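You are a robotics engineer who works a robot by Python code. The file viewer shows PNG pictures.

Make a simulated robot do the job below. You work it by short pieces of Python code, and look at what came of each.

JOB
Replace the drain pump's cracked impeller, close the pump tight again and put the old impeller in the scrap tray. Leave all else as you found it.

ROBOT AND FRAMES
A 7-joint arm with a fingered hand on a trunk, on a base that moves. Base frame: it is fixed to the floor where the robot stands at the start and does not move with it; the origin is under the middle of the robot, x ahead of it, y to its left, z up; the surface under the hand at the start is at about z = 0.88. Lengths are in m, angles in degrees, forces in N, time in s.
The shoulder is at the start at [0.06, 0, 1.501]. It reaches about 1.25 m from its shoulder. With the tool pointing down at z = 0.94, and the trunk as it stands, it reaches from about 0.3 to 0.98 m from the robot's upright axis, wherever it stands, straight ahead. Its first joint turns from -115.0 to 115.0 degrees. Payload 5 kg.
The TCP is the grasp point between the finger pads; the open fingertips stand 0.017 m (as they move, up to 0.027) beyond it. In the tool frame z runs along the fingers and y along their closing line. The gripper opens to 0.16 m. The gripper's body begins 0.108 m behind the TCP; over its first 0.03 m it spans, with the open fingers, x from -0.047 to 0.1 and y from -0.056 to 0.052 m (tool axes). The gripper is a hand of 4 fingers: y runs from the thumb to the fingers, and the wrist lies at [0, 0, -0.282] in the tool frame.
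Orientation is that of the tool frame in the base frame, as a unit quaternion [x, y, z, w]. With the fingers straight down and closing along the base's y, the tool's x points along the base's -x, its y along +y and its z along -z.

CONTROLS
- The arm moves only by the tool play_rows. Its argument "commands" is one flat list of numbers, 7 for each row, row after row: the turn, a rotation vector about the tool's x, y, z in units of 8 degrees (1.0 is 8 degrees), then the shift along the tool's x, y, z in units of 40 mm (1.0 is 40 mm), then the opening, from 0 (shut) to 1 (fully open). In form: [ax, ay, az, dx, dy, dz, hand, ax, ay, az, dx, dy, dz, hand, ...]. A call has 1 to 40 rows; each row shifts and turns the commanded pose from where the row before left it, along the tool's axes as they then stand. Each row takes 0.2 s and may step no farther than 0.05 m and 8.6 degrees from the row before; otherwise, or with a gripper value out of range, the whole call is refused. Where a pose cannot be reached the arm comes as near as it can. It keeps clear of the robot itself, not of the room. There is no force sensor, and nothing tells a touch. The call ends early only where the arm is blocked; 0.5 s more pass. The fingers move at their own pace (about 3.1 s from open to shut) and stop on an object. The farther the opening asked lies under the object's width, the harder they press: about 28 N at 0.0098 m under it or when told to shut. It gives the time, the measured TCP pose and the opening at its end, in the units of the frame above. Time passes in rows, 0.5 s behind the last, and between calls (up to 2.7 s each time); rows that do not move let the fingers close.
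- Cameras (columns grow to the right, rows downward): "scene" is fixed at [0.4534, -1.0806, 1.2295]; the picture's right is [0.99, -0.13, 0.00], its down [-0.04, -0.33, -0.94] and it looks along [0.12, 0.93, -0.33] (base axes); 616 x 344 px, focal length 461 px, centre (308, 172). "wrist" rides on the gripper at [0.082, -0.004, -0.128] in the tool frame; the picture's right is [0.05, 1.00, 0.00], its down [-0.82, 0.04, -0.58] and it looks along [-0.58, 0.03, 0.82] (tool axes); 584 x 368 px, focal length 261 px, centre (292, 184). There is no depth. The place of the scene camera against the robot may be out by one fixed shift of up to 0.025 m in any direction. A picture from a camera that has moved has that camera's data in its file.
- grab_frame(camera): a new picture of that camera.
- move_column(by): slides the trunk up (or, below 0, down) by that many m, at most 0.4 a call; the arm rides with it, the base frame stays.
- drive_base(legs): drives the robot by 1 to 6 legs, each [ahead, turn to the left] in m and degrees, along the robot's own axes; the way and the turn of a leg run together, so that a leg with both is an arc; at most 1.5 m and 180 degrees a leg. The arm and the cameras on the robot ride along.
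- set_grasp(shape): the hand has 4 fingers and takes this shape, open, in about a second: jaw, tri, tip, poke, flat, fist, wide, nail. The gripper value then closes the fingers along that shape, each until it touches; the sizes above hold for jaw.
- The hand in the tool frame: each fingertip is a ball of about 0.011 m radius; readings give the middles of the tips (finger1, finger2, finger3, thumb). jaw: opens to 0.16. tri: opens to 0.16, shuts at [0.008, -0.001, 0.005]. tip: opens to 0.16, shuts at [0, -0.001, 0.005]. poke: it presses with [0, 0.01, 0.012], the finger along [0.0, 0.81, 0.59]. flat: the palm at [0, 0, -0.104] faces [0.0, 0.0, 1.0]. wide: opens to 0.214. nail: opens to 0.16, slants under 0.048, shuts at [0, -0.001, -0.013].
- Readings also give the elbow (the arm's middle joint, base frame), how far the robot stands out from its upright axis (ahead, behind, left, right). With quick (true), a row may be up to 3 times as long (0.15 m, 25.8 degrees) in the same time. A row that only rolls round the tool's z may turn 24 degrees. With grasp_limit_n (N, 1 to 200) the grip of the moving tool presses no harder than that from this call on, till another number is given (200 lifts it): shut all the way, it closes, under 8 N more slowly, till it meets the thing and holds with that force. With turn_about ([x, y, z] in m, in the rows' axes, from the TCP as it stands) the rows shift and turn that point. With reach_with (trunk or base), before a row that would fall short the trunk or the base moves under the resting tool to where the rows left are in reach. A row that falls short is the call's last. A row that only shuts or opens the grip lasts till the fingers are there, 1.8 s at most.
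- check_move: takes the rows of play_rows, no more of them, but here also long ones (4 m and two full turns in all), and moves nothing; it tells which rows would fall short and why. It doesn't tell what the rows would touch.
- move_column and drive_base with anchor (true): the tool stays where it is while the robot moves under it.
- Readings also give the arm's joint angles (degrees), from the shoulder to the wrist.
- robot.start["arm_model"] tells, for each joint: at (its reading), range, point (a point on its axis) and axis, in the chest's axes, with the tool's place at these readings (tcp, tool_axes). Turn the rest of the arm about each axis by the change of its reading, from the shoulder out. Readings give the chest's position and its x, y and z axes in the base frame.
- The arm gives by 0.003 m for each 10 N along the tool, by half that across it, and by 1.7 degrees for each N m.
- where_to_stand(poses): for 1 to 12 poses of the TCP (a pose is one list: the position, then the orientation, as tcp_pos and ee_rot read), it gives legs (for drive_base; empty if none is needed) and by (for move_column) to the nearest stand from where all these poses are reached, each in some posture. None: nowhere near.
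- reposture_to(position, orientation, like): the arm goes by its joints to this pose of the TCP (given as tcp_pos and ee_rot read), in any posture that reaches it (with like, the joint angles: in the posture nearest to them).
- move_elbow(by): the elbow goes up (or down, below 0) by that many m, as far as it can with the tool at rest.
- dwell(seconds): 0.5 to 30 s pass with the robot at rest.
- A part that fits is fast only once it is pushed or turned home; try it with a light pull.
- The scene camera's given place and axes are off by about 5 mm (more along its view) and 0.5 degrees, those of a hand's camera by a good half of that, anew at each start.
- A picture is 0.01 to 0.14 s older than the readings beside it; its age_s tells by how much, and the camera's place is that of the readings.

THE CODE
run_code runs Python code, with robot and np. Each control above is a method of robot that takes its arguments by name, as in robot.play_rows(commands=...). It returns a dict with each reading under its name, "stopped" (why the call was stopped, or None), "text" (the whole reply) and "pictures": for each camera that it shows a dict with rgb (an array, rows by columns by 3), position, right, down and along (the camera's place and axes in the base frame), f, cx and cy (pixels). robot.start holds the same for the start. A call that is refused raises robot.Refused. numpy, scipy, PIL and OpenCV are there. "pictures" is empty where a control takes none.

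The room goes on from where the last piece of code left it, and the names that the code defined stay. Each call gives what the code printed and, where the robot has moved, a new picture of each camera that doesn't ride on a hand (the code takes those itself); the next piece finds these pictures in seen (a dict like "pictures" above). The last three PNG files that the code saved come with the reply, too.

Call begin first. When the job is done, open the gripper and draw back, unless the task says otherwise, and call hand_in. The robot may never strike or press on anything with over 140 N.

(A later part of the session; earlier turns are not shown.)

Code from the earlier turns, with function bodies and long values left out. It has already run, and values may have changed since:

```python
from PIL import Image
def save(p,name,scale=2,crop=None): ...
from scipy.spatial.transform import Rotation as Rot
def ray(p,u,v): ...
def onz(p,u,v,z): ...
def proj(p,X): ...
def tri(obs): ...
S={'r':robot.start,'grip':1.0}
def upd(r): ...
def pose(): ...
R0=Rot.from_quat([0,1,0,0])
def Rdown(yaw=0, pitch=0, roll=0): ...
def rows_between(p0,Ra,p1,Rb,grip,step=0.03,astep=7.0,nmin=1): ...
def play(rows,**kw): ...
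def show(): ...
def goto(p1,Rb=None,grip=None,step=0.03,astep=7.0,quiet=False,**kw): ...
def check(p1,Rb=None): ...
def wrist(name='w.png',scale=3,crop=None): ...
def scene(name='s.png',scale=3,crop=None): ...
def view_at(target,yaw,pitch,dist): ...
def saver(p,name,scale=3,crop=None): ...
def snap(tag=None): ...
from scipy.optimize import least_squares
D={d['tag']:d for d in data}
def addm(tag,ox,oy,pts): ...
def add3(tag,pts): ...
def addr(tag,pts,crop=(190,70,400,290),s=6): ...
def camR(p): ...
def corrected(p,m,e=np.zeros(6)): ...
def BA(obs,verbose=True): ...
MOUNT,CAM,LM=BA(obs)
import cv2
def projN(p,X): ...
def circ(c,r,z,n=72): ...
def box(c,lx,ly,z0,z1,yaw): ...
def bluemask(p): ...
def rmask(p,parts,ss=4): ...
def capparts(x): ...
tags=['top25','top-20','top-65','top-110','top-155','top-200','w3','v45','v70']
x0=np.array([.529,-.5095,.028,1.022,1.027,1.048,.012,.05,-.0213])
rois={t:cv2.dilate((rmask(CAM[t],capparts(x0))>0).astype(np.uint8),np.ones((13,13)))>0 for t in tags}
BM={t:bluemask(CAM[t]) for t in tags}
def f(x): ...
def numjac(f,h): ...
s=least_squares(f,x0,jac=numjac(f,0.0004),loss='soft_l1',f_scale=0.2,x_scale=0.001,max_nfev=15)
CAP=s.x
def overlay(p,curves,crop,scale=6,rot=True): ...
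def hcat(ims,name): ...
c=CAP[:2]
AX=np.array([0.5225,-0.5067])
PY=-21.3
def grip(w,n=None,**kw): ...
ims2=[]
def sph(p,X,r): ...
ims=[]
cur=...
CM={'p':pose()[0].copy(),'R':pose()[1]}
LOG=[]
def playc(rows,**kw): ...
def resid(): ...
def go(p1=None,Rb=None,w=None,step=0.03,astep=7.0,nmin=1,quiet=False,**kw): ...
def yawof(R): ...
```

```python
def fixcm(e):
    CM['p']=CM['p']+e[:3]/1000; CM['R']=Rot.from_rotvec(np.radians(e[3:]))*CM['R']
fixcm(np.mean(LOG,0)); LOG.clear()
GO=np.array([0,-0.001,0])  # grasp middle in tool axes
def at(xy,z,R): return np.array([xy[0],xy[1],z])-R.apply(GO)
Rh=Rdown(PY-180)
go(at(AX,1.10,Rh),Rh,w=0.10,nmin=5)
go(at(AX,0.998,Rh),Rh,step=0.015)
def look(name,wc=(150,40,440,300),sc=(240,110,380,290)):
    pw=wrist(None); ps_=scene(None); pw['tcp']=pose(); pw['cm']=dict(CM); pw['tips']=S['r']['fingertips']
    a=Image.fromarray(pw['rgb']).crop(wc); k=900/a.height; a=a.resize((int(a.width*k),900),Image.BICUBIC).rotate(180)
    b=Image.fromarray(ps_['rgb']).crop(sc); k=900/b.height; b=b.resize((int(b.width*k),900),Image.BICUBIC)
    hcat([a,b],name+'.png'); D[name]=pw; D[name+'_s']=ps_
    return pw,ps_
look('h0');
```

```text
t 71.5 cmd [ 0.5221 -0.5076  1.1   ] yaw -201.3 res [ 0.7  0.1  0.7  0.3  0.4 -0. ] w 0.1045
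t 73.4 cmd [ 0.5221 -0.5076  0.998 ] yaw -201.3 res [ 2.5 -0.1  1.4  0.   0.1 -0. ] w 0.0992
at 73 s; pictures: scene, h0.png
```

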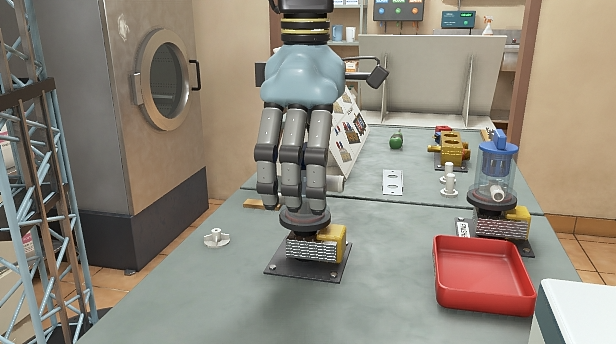

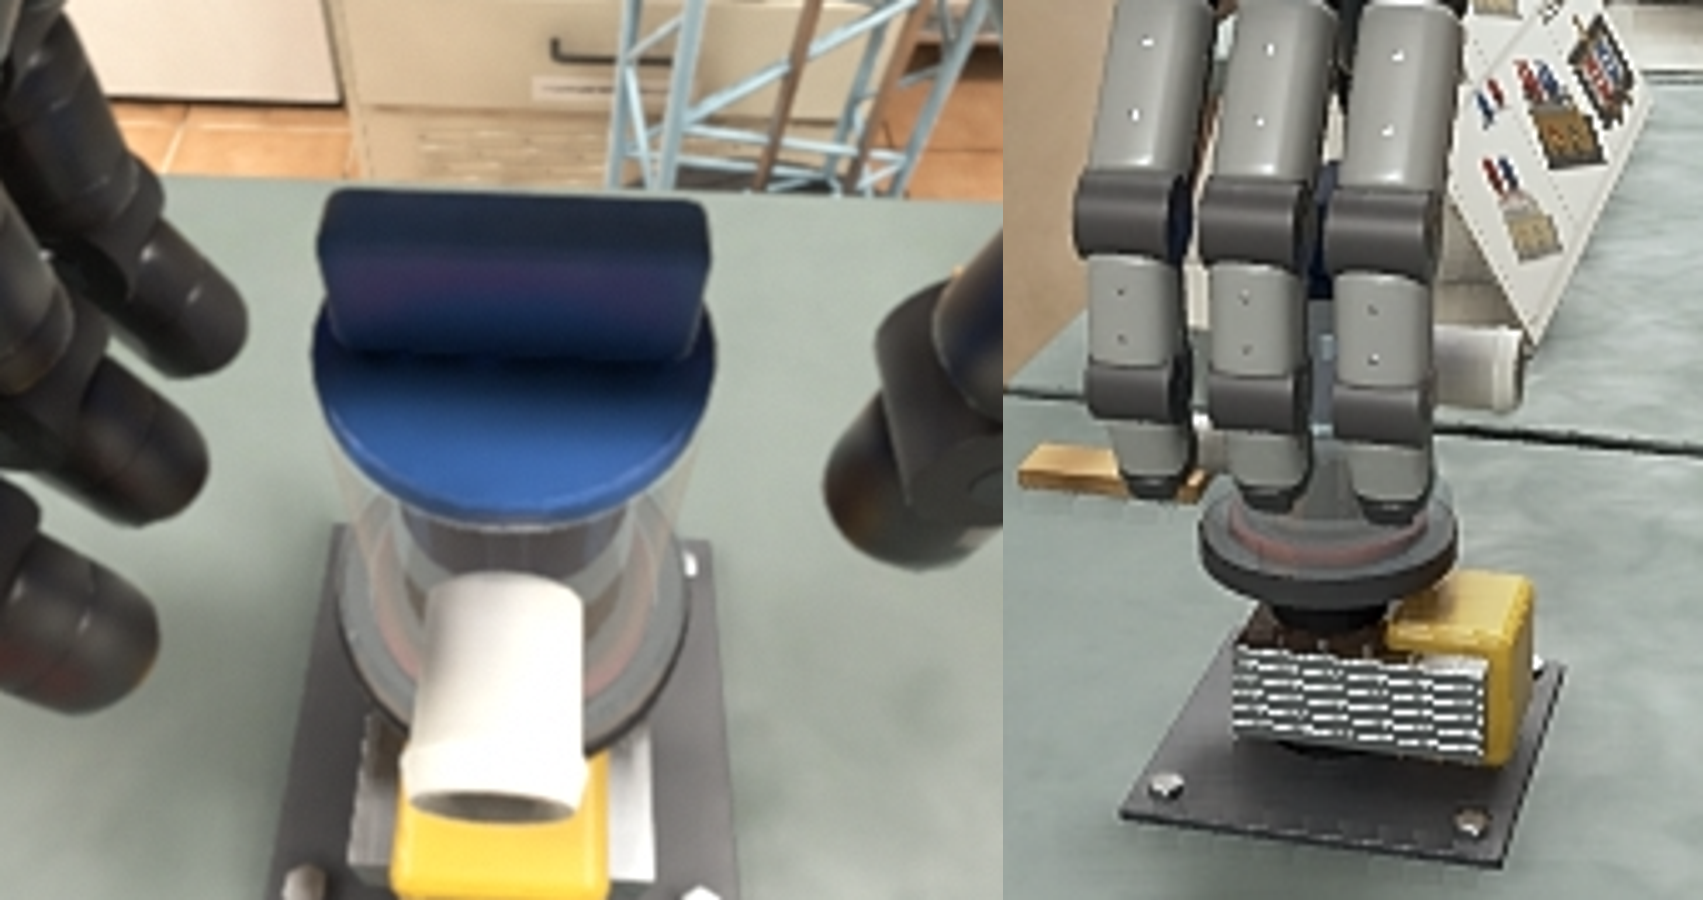

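```python
r=go(w=0.0,nmin=2,grasp_limit_n=20); print(r['text'])
look('h1');
```

```text
t 76.4 cmd [ 0.5221 -0.5076  0.998 ] yaw -201.3 res [ 2.6 -0.4  1.1 -0.   0.  -0. ] w 0.0437
time_s: 76.4
tcp_pos: [0.5247, -0.508, 0.9991]
ee_rot: [0.983, -0.185, 0.0, 0.0]
width: 0.0437
shape: jaw
fingertips: [[0.0305, 0.0211, 0.0071], [0.001, 0.0373, 0.0072], [-0.0301, 0.0229, 0.0068], [-0.0001, -0.0416, 0.0042]]
joint angles: [20.2, 72.5, -38.8, 93.2, 66.6, 40.6, 17.1]
elbow: [0.5073, -0.1918, 1.6213]
joints allow a turn about the tool's z of: [160.0, -280.0]
trunk travel left (down, up): [-0.856, 0.134]
robot x, y, heading: [-0.0005, -0.0024, -0.0]
stands out: [0.629, 0.31, 0.35, 0.59]
chest position: [0.0002, -0.0001, 1.5003]
chest axes: [[1.0, 0.0, -0.0001], [0.0, 1.0, 0.0001], [0.0001, -0.0001, 1.0]]
at 76 s; pictures: scene, h1.png
```

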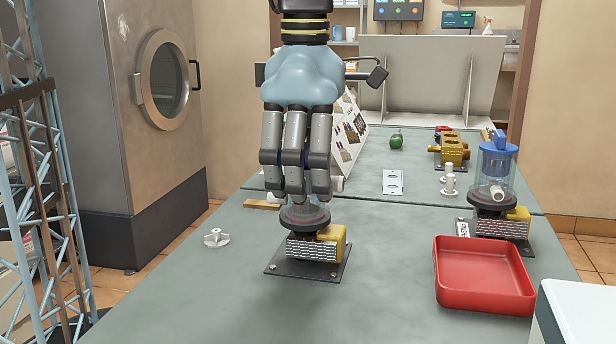

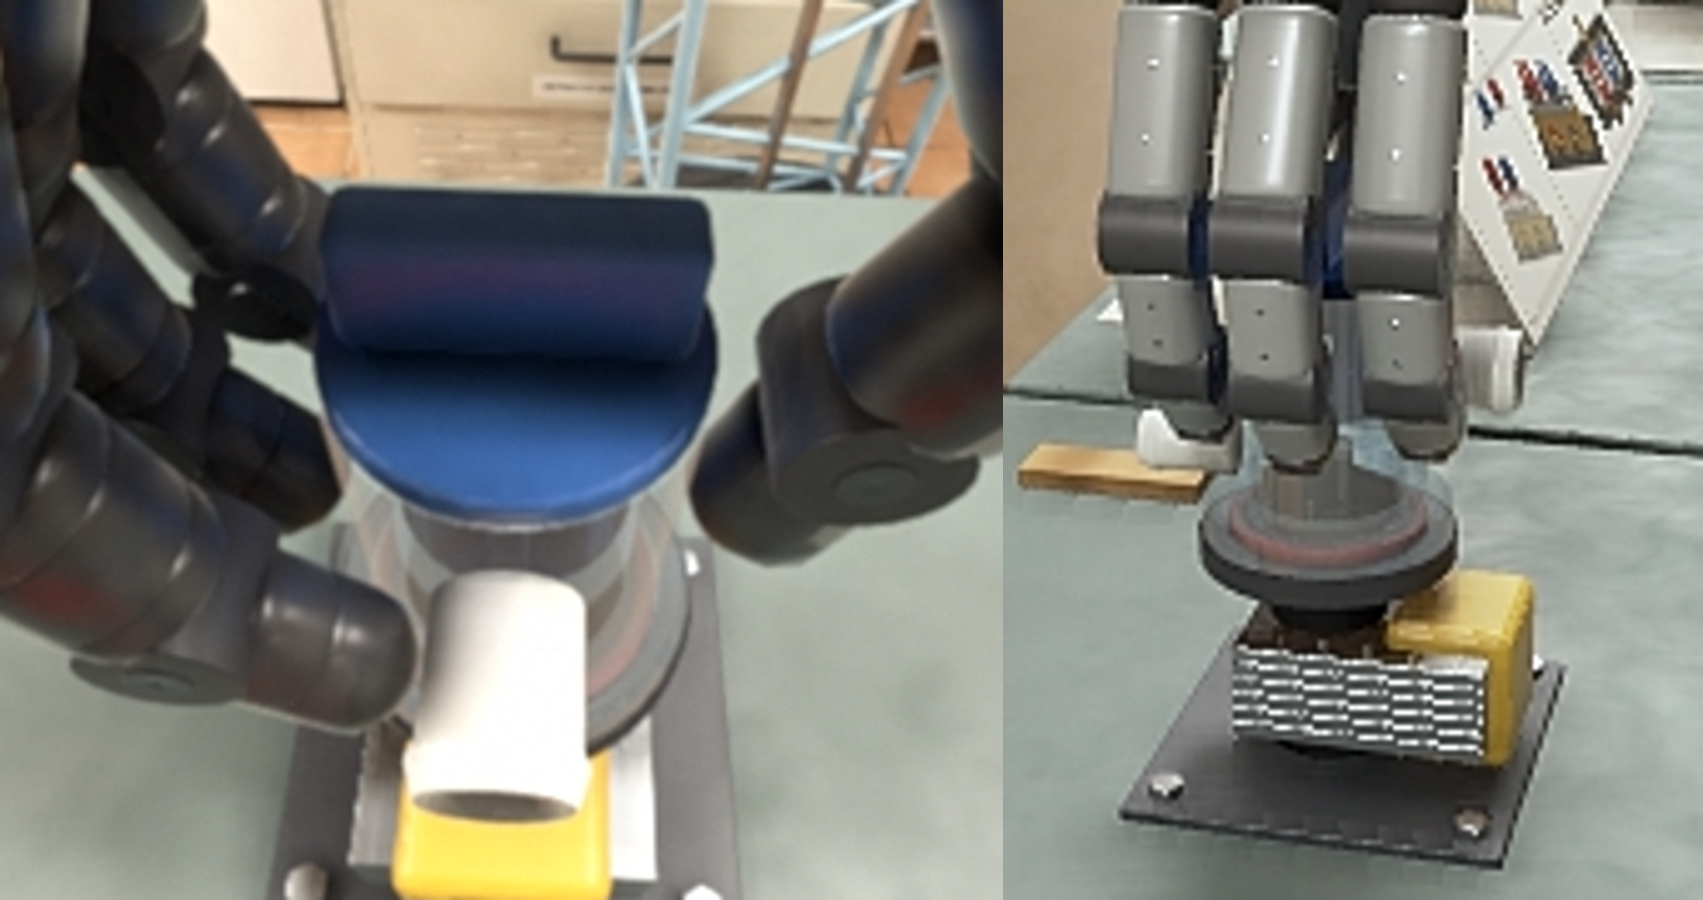

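```python
r=go(CM['p']+[0,0,0.003],nmin=2); print(r['fingertips'])
look('h2');
def diffim(a,b,crop,name,scale=5):
    A=D[a]['rgb'].astype(float);B=D[b]['rgb'].astype(float)
    d=np.clip(128+(B-A)*2,0,255).astype(np.uint8)
    im=Image.fromarray(d).crop(crop); im.resize((im.width*scale,im.height*scale),Image.BICUBIC).save(name)
diffim('h1_s','h2_s',(240,110,380,290),'d.png')
```

```text
t 77.3 cmd [ 0.5221 -0.5076  1.001 ] yaw -201.3 res [ 2.2 -0.2 -1.7  0.   0.1 -0. ] w 0.0382
[[0.0301, 0.0166, 0.0073], [0.0, 0.0346, 0.0065], [-0.0299, 0.02, 0.0071], [0.0, -0.0375, 0.0038]]
at 77 s; pictures: scene, h2.png, d.png
```

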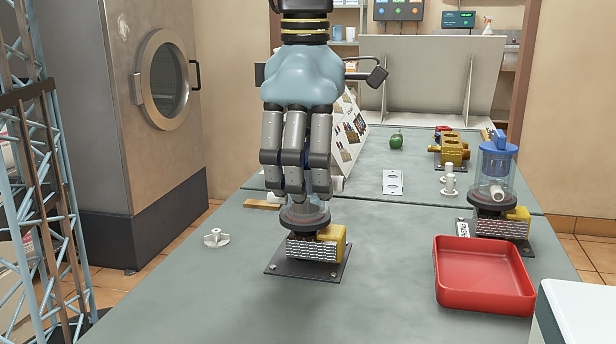

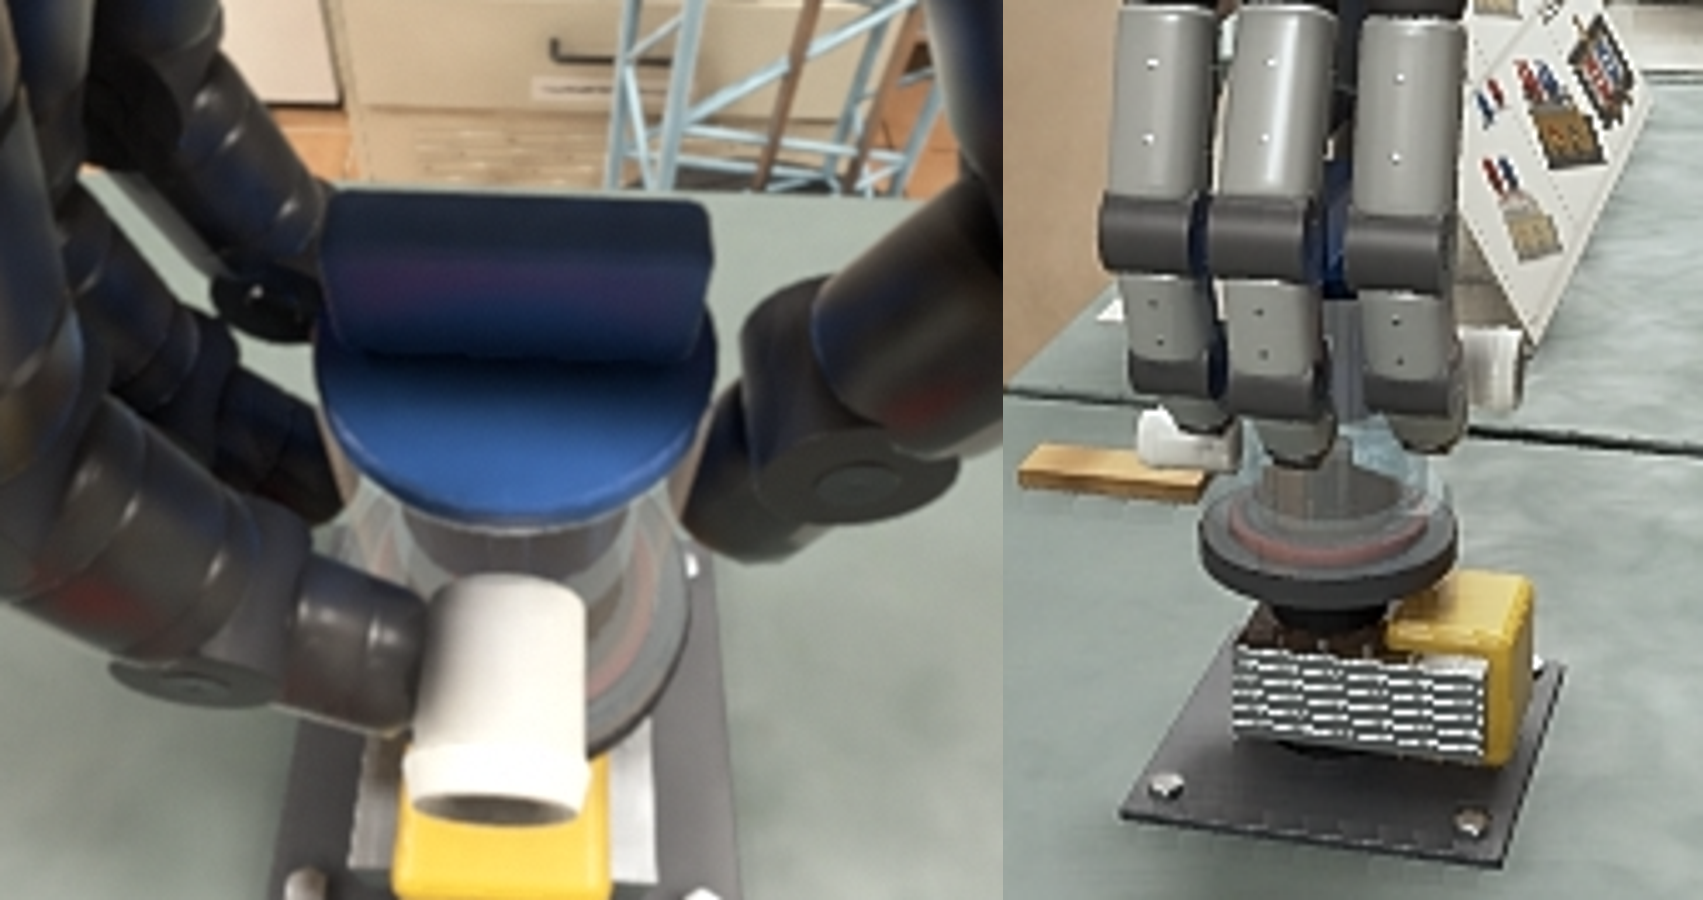

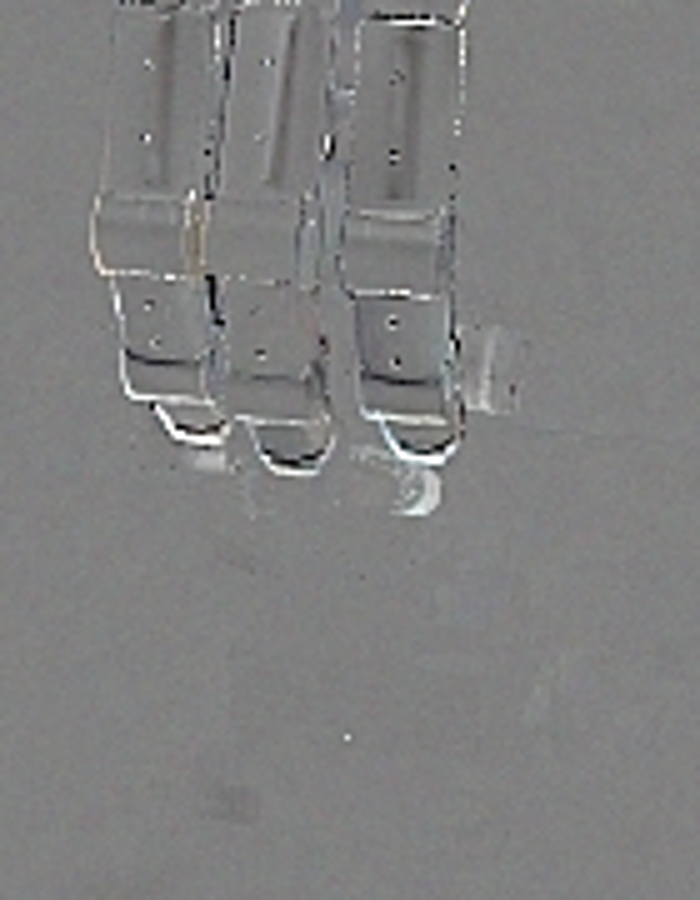

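```python
def turn(deg,dz=0,astep=2.0,axis=None,**kw):
    ax=np.array([*(AX if axis is None else axis),0])
    n=int(max(1,np.ceil(abs(deg)/astep))); rows=[];p=CM['p'].copy();R=CM['R']
    Q=Rot.from_euler('z',deg/n,degrees=True)
    for i in range(n):
        p2=Q.apply(p-ax)+ax+[0,0,dz/n];R2=Q*R
        rows+=rows_between(p,R,p2,R2,S['grip'],1,100);p,R=p2,R2
    r=playc(rows,**kw)
    print('t %.1f cmd'%r['time_s'],CM['p'],'yaw %.1f'%yawof(CM['R']),'res',np.round(resid(),1),'w',r['width'],r['fingertips'])
    return r
go(CM['p']-[0,0,0.003],nmin=1)
turn(6,astep=1.5)
look('h3');
diffim('h1_s','h3_s',(240,110,380,290),'d.png')
```

```text
t 77.9 cmd [ 0.5221 -0.5076  0.998 ] yaw -201.3 res [ 2.2 -0.2  1.  -0.1  0.1 -0. ] w 0.0377
t 79.1 cmd [ 0.5222 -0.5077  0.998 ] yaw -195.3 res [ 2.2 -0.   1.   0.   0.3 -0.7] w 0.0377 [[0.0301, 0.0166, 0.0073], [0.0003, 0.0348, 0.0065], [-0.0297, 0.0194, 0.0062], [0.0, -0.0375, 0.0038]]
at 79 s; pictures: scene, h3.png, d.png
```

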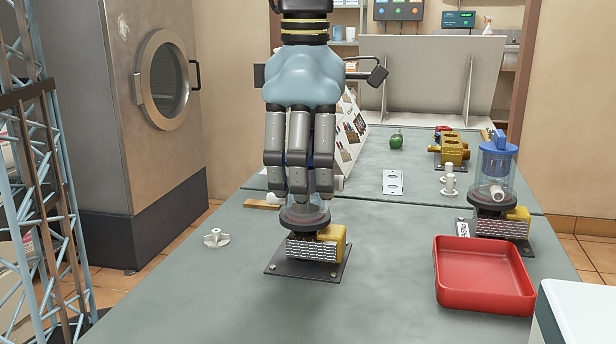

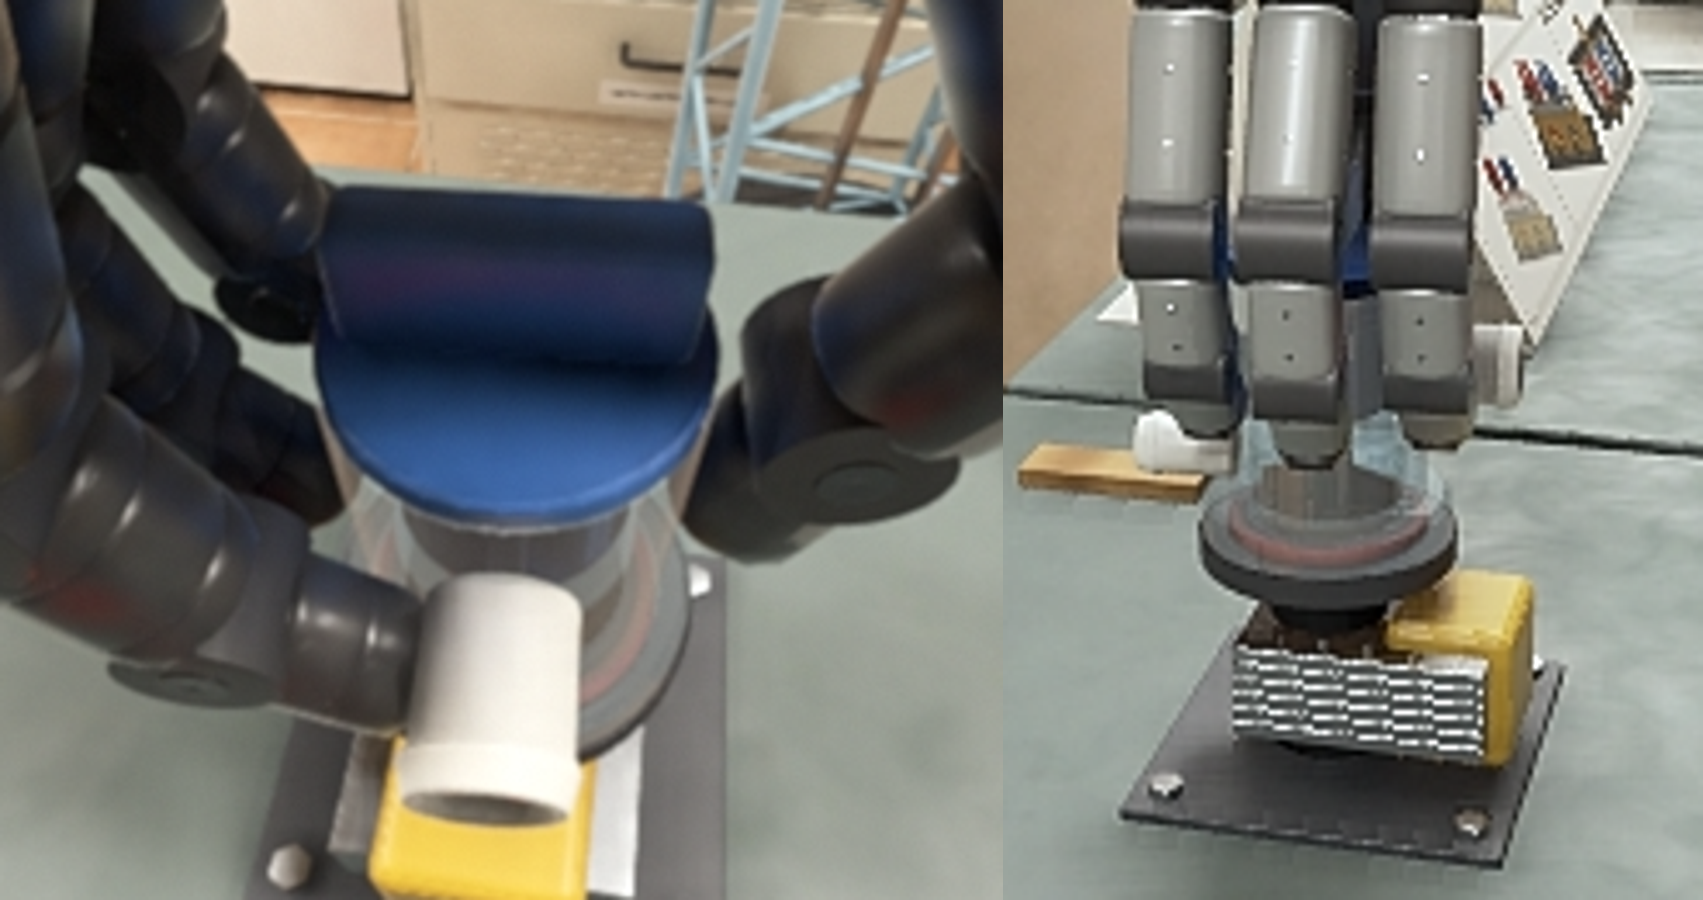

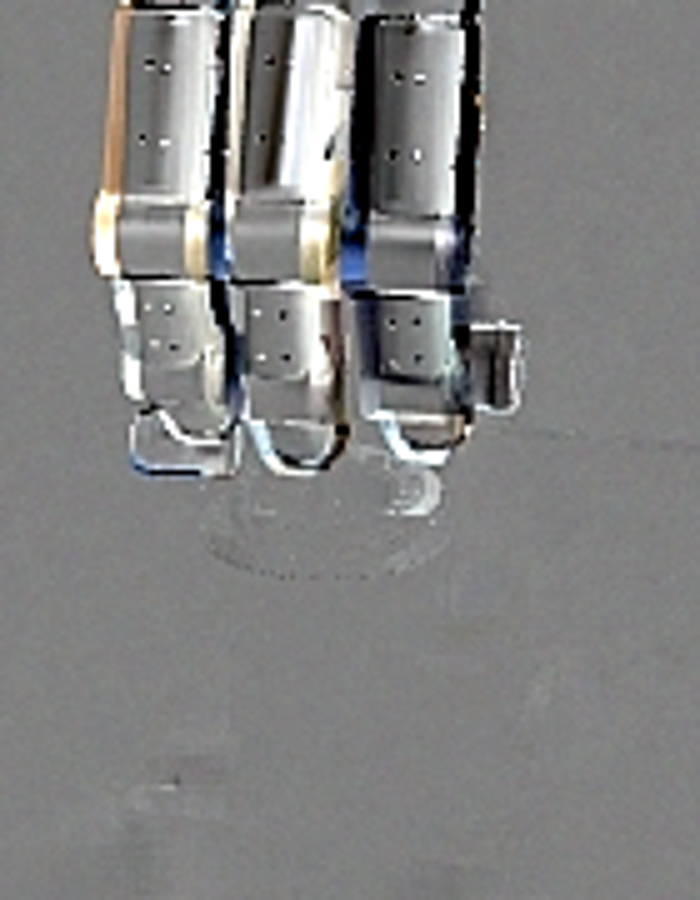

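```python
for i in range(3):
    turn(8,dz=0.0003,astep=2)
    if resid()[5]<-1.6: break
look('h4');
diffim('h3','h4',(150,40,440,300),'d.png',3)
```

```text
t 80.2 cmd [ 0.5224 -0.5077  0.9983] yaw -187.3 res [ 2.1  0.2  0.8 -0.1  0.1 -0.6] w 0.0377 [[0.0301, 0.0166, 0.0073], [0.0003, 0.0348, 0.0065], [-0.0304, 0.0195, 0.0064], [0.0, -0.0375, 0.0038]]
t 81.3 cmd [ 0.5225 -0.5077  0.9986] yaw -179.3 res [ 2.1  0.3  0.8 -0.1 -0.1 -0.4] w 0.0376 [[0.0301, 0.0166, 0.0073], [0.0003, 0.0348, 0.0065], [-0.0304, 0.0195, 0.0064], [0.0, -0.0375, 0.0038]]
t 82.3 cmd [ 0.5227 -0.5077  0.9989] yaw -171.3 res [ 2.   0.5  0.6  0.  -0.1  0. ] w 0.0376 [[0.0304, 0.0162, 0.007], [0.0003, 0.0348, 0.0065], [-0.0304, 0.0195, 0.0064], [0.0, -0.0375, 0.0038]]
at 82 s; pictures: scene, h4.png, d.png
```

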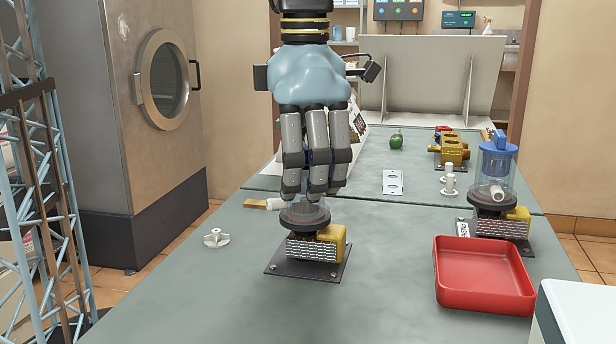

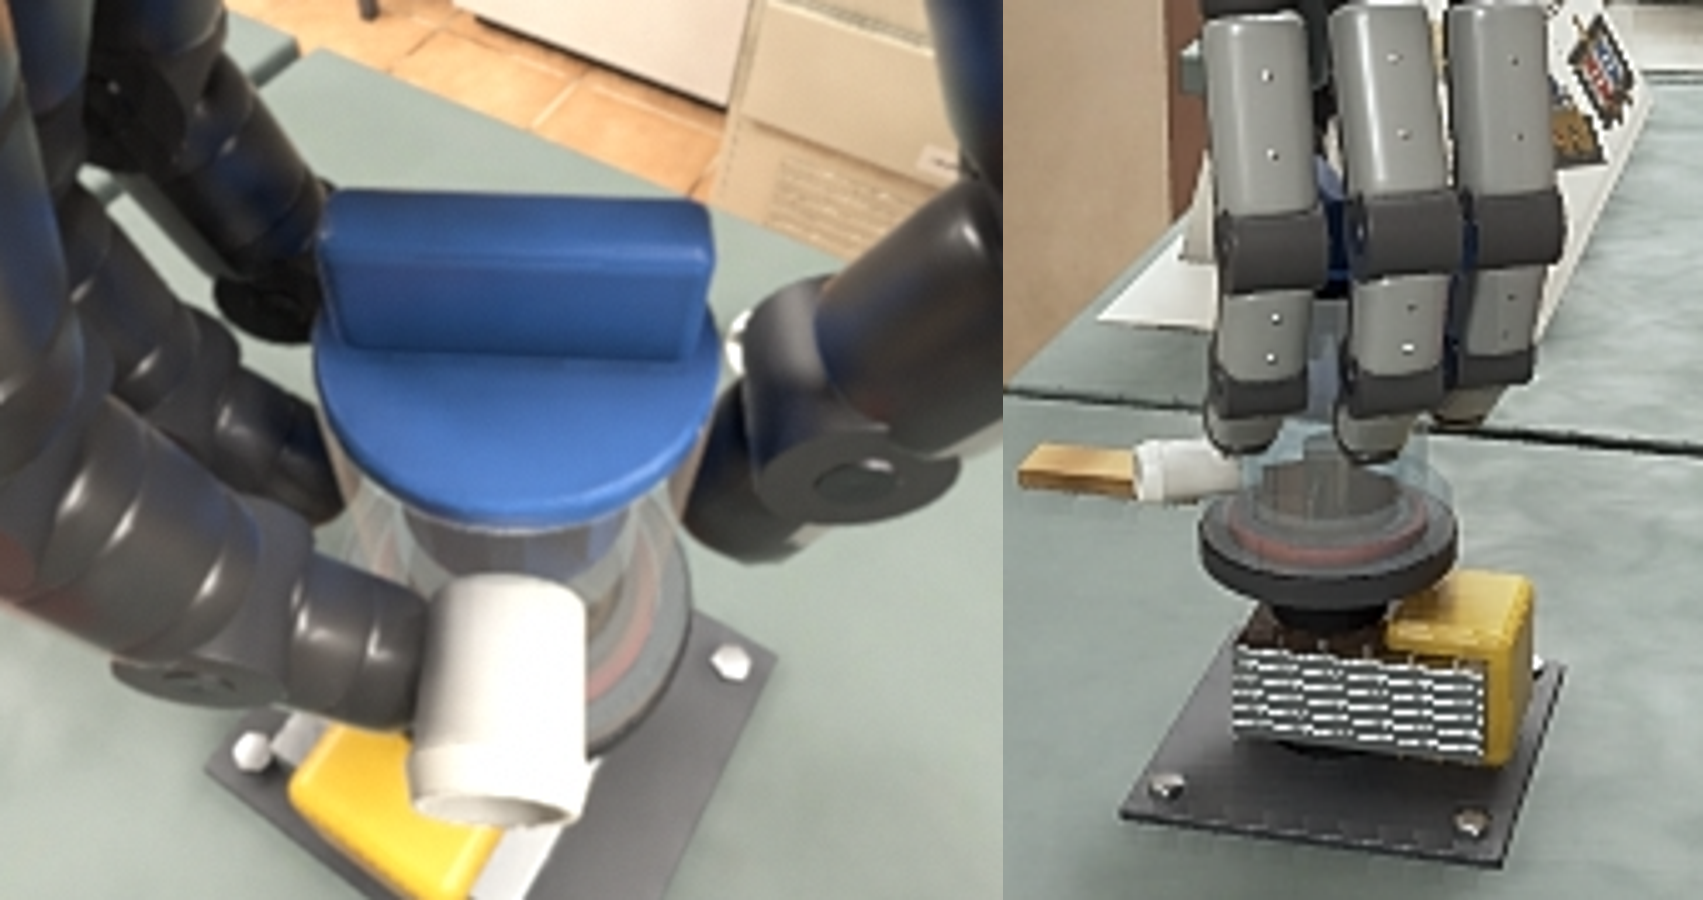

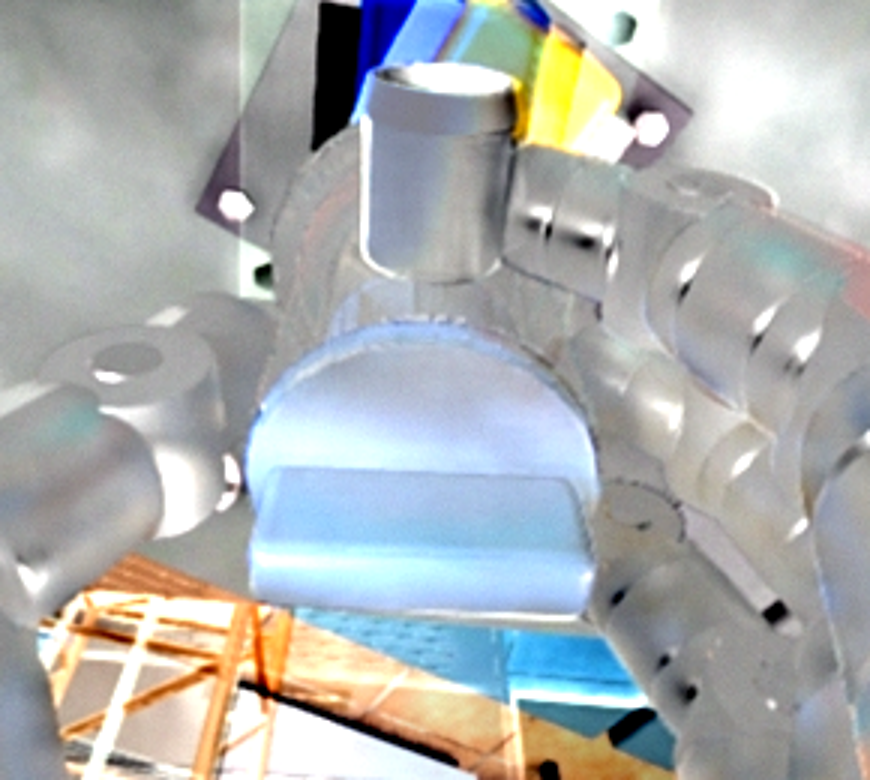

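```python
go([*CM['p'][:2],1.0012],nmin=1)
for i in range(13):
    if S['r']['tcp_pos'][2]>1.0012 or resid()[5]<-1.3: break
    turn(5,astep=2.5)
look('h5');
```

```text
t 83.0 cmd [ 0.5227 -0.5077  1.0012] yaw -171.3 res [ 2.4 -0.  -1.6 -0.1  0.2  0.1] w 0.0376
t 83.6 cmd [ 0.5227 -0.5077  1.0012] yaw -166.3 res [ 2.4  0.1 -1.5 -0.1  0.1 -0.1] w 0.0376 [[0.0304, 0.0162, 0.007], [-0.0008, 0.0353, 0.0059], [-0.0304, 0.0195, 0.0064], [0.0, -0.0375, 0.0038]]
t 84.3 cmd [ 0.5228 -0.5076  1.0012] yaw -161.3 res [ 2.3  0.2 -1.3 -0.2 -0.2 -0.2] w 0.0376 [[0.0299, 0.0178, 0.007], [-0.0008, 0.0353, 0.0059], [-0.0304, 0.0195, 0.0064], [0.0, -0.0375, 0.0038]]
t 85.0 cmd [ 0.5229 -0.5076  1.0012] yaw -156.3 res [ 2.3  0.4 -1.3 -0.   0.1 -0.4] w 0.0376 [[0.0299, 0.0178, 0.007], [-0.0008, 0.0353, 0.0059], [-0.0304, 0.0195, 0.0064], [0.0, -0.0375, 0.0038]]
t 85.6 cmd [ 0.523  -0.5076  1.0012] yaw -151.3 res [ 0.1  0.1 -2.   0.2 -0.2 -0.1] w 0.0376 [[0.0299, 0.0178, 0.007], [-0.0008, 0.0353, 0.0059], [-0.0304, 0.0195, 0.0064], [0.0, -0.0375, 0.0038]]
t 86.4 cmd [ 0.5231 -0.5075  1.0012] yaw -146.3 res [ 0.   0.1 -1.9  0.1  0.1 -0.2] w 0.0376 [[0.0299, 0.0178, 0.007], [-0.0008, 0.0353, 0.0059], [-0.0304, 0.0195, 0.0064], [0.0, -0.0375, 0.0038]]
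t 87.1 cmd [ 0.5231 -0.5075  1.0012] yaw -141.3 res [-0.   0.2 -1.8 -0.3  0.4 -0.3] w 0.0376 [[0.0297, 0.0163, 0.0071], [-0.0008, 0.0353, 0.0059], [-0.0304, 0.0195, 0.0064], [0.0, -0.0375, 0.0038]]
t 87.9 cmd [ 0.5232 -0.5074  1.0012] yaw -136.3 res [-0.1  0.3 -1.7 -0.1  0.2 -0.2] w 0.0379 [[0.0297, 0.0163, 0.0071], [-0.0008, 0.0353, 0.0059], [-0.0304, 0.0195, 0.0064], [0.0, -0.0375, 0.0038]]
t 88.6 cmd [ 0.5233 -0.5074  1.0012] yaw -131.3 res [-0.2  0.4 -1.6 -0.2  0.2 -0.3] w 0.0379 [[0.0297, 0.0163, 0.0071], [-0.0008, 0.0353, 0.0059], [-0.0304, 0.0195, 0.0064], [0.0, -0.0375, 0.0038]]
t 89.4 cmd [ 0.5233 -0.5073  1.0012] yaw -126.3 res [ 1.4 -0.  -1.4 -0.2  0.3  0. ] w 0.0379 [[0.0297, 0.0163, 0.0071], [-0.0001, 0.0334, 0.0055], [-0.0304, 0.0195, 0.0064], [0.0, -0.0375, 0.0038]]
t 90.1 cmd [ 0.5234 -0.5072  1.0012] yaw -121.3 res [ 1.2  0.1 -1.3 -0.1  0.1 -0. ] w 0.0379 [[0.0297, 0.0163, 0.0071], [-0.0001, 0.0334, 0.0055], [-0.0298, 0.0179, 0.0064], [0.0, -0.0375, 0.0038]]
t 90.8 cmd [ 0.5234 -0.5071  1.0012] yaw -116.3 res [ 1.   0.1 -1.2 -0.1  0.2 -0.2] w 0.0379 [[0.0297, 0.0163, 0.0071], [0.0001, 0.0347, 0.0059], [-0.0298, 0.0179, 0.0064], [0.0, -0.0375, 0.0038]]
t 91.7 cmd [ 0.5234 -0.5071  1.0012] yaw -111.3 res [ 0.9  0.2 -1.2  0.3  0.2  0.1] w 0.0379 [[0.0297, 0.0163, 0.0071], [0.0001, 0.0347, 0.0059], [-0.0298, 0.0179, 0.0064], [0.0, -0.0375, 0.0038]]
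t 92.4 cmd [ 0.5235 -0.507   1.0012] yaw -106.3 res [ 0.1  1.2 -0.2  0.1  0.1  0. ] w 0.0374 [[0.0304, 0.0173, 0.0064], [0.0001, 0.0347, 0.0059], [-0.0298, 0.0179, 0.0064], [0.0, -0.0375, 0.0038]]
at 92 s; pictures: scene, h5.png
```

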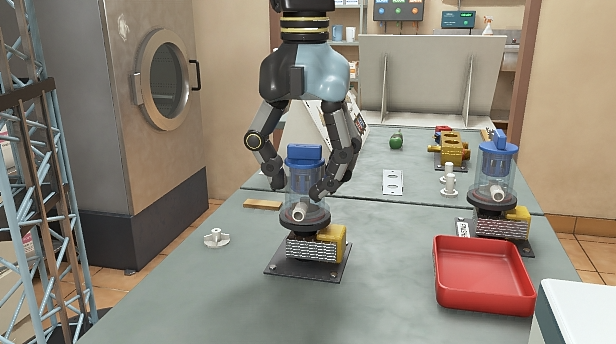

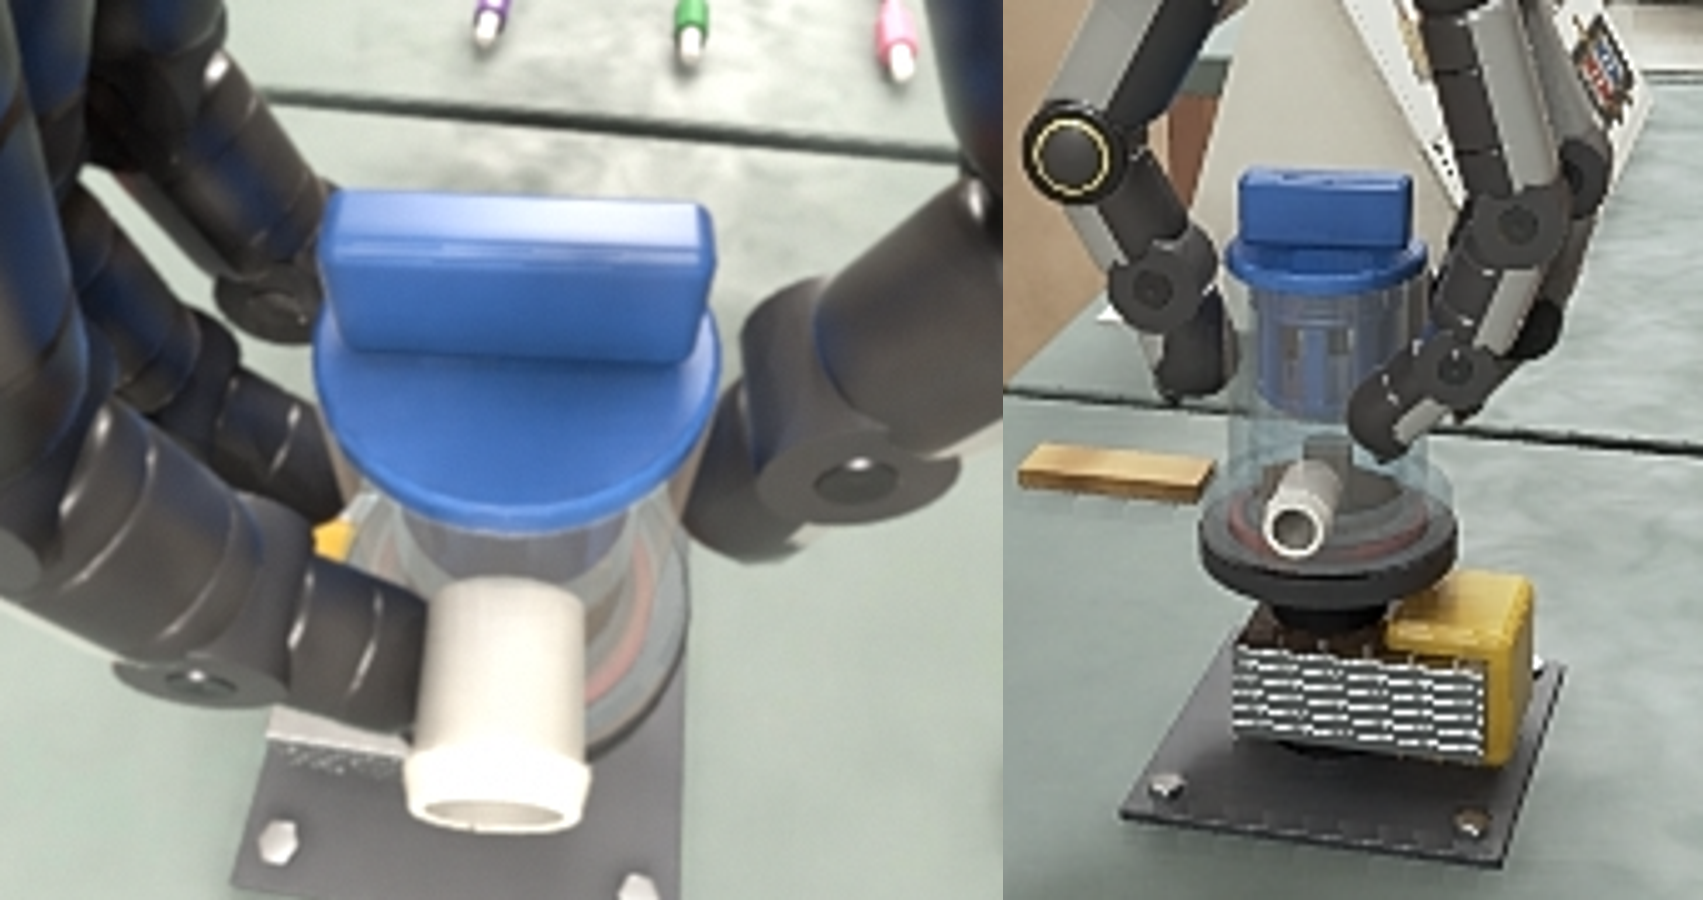

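```python
go(CM['p']+[0,0,0.003],nmin=2)
look('h6');
diffim('h5_s','h6_s',(240,110,380,290),'d.png')
```

```text
t 92.9 cmd [ 0.5235 -0.507   1.0042] yaw -106.3 res [ 0.   1.2 -2.8  0.2 -0.   0. ] w 0.037
at 93 s; pictures: scene, h6.png, d.png
```

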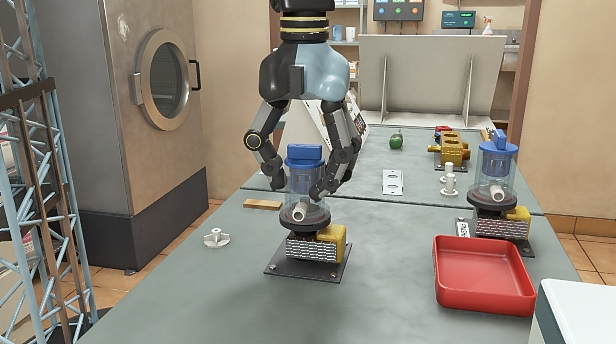

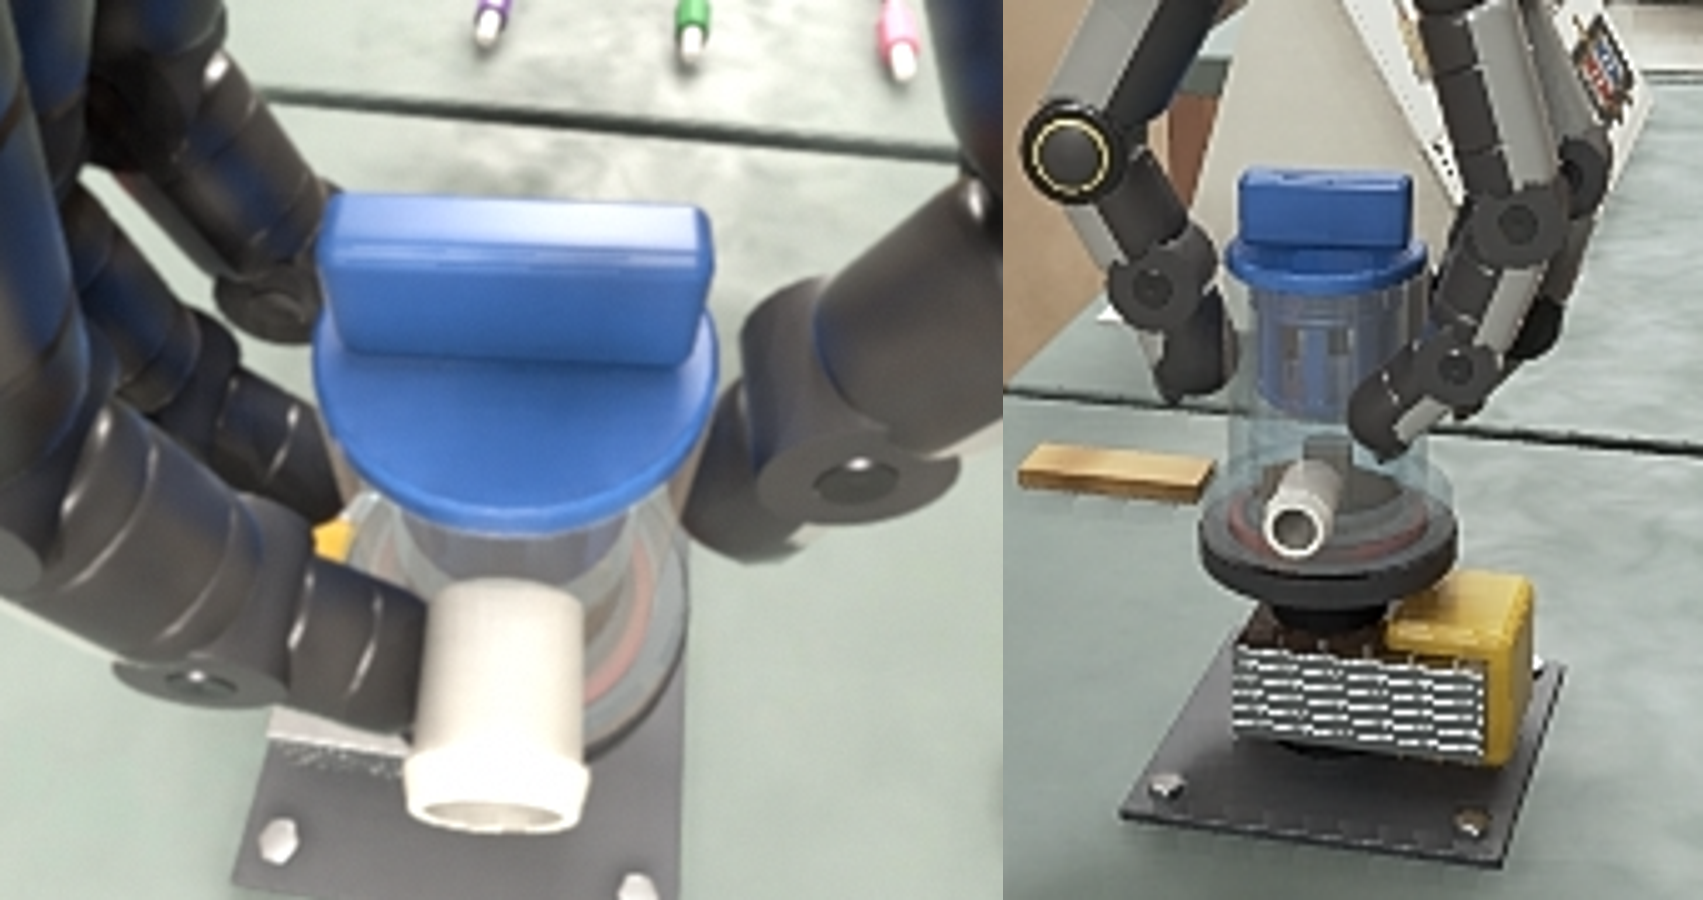

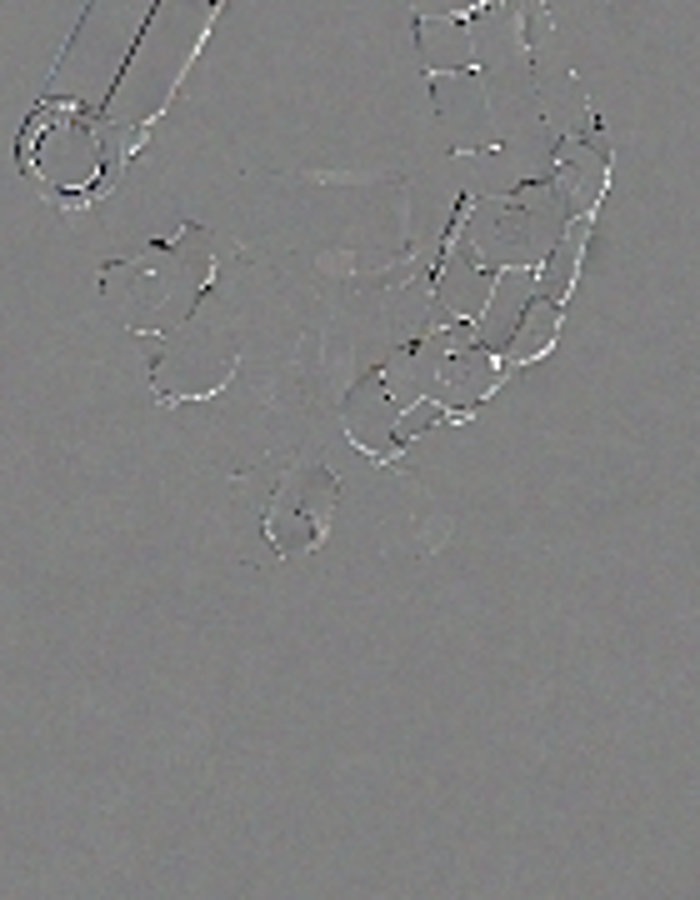

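```python
go(CM['p']-[0,0,0.0015],nmin=1)
def unscrew(total,stepdeg=10,pitch=0.006):
    done=0
    while done<total-1e-6:
        d=min(stepdeg,total-done); turn(d,dz=pitch*d/360,astep=3.4); done+=d
        e=resid()
        if e[5]<-1.3 or S['r']['joint angles'][6]<-163: break
    return done
unscrew(85)
print(S['r']['joint angles'])
look('h7');
```

```text
t 93.3 cmd [ 0.5235 -0.507   1.0027] yaw -106.3 res [ 0.   1.2 -1.4  0.2 -0.   0. ] w 0.037
t 94.4 cmd [ 0.5235 -0.5068  1.0029] yaw -96.3 res [-0.3  1.2 -1.4  0.3 -0.3 -0. ] w 0.037 [[0.0301, 0.0176, 0.0083], [0.0001, 0.0347, 0.0059], [-0.0298, 0.0179, 0.0064], [0.0, -0.0375, 0.0038]]
t 95.2 cmd [ 0.5235 -0.5066  1.003 ] yaw -86.3 res [-0.9 -0.2 -1.9  0.3 -0.2 -0.3] w 0.0372 [[0.0301, 0.0176, 0.0083], [0.0001, 0.0347, 0.0059], [-0.0298, 0.0179, 0.0064], [0.0, -0.0375, 0.0038]]
t 96.2 cmd [ 0.5235 -0.5065  1.0032] yaw -76.3 res [-1.2 -0.1 -2.  -0.1 -0.1 -0.1] w 0.0372 [[0.0301, 0.0176, 0.0083], [0.0001, 0.0347, 0.0059], [-0.0298, 0.0179, 0.0064], [0.0, -0.0375, 0.0038]]
t 97.0 cmd [ 0.5234 -0.5063  1.0034] yaw -66.3 res [-1.3 -0.2 -2.   0.3 -0.2 -0.2] w 0.0372 [[0.0301, 0.0176, 0.0083], [0.0001, 0.0347, 0.0059], [-0.0298, 0.0179, 0.0064], [0.0, -0.0375, 0.0038]]
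t 98.1 cmd [ 0.5233 -0.5061  1.0035] yaw -56.3 res [-1.8  0.7 -1.9  0.1 -0.2 -0.3] w 0.0372 [[0.0304, 0.0161, 0.0081], [-0.0005, 0.0347, 0.0071], [-0.0298, 0.0179, 0.0064], [0.0, -0.0375, 0.0038]]
t 99.1 cmd [ 0.5232 -0.506   1.0037] yaw -46.3 res [-2.   0.5 -2.   0.2 -0.1 -0.2] w 0.0372 [[0.0304, 0.0161, 0.0081], [-0.0005, 0.0347, 0.0071], [-0.0298, 0.0179, 0.0064], [0.0, -0.0375, 0.0038]]
t 100.0 cmd [ 0.5231 -0.5059  1.0039] yaw -36.3 res [-2.1  0.3 -1.9  0.3 -0.2 -0.3] w 0.0372 [[0.0304, 0.0161, 0.0081], [-0.0005, 0.0347, 0.0071], [-0.0298, 0.0179, 0.0064], [0.0, -0.0375, 0.0038]]
t 101.0 cmd [ 0.5229 -0.5058  1.004 ] yaw -26.3 res [-0.4  1.1 -1.8  0.3 -0.1 -0. ] w 0.0372 [[0.0304, 0.0161, 0.0081], [-0.0005, 0.0347, 0.0071], [-0.0298, 0.0179, 0.0064], [0.0, -0.0375, 0.0038]]
t 101.6 cmd [ 0.5229 -0.5058  1.0041] yaw -21.3 res [-0.6  1.  -1.8  0.1 -0.1 -0.4] w 0.0372 [[0.0304, 0.0161, 0.0081], [-0.0005, 0.0347, 0.0071], [-0.0298, 0.0179, 0.0064], [0.0, -0.0375, 0.0038]]
[42.9, 62.9, -6.5, 94.2, 14.7, 23.7, -127.6]
at 102 s; pictures: scene, h7.png
```

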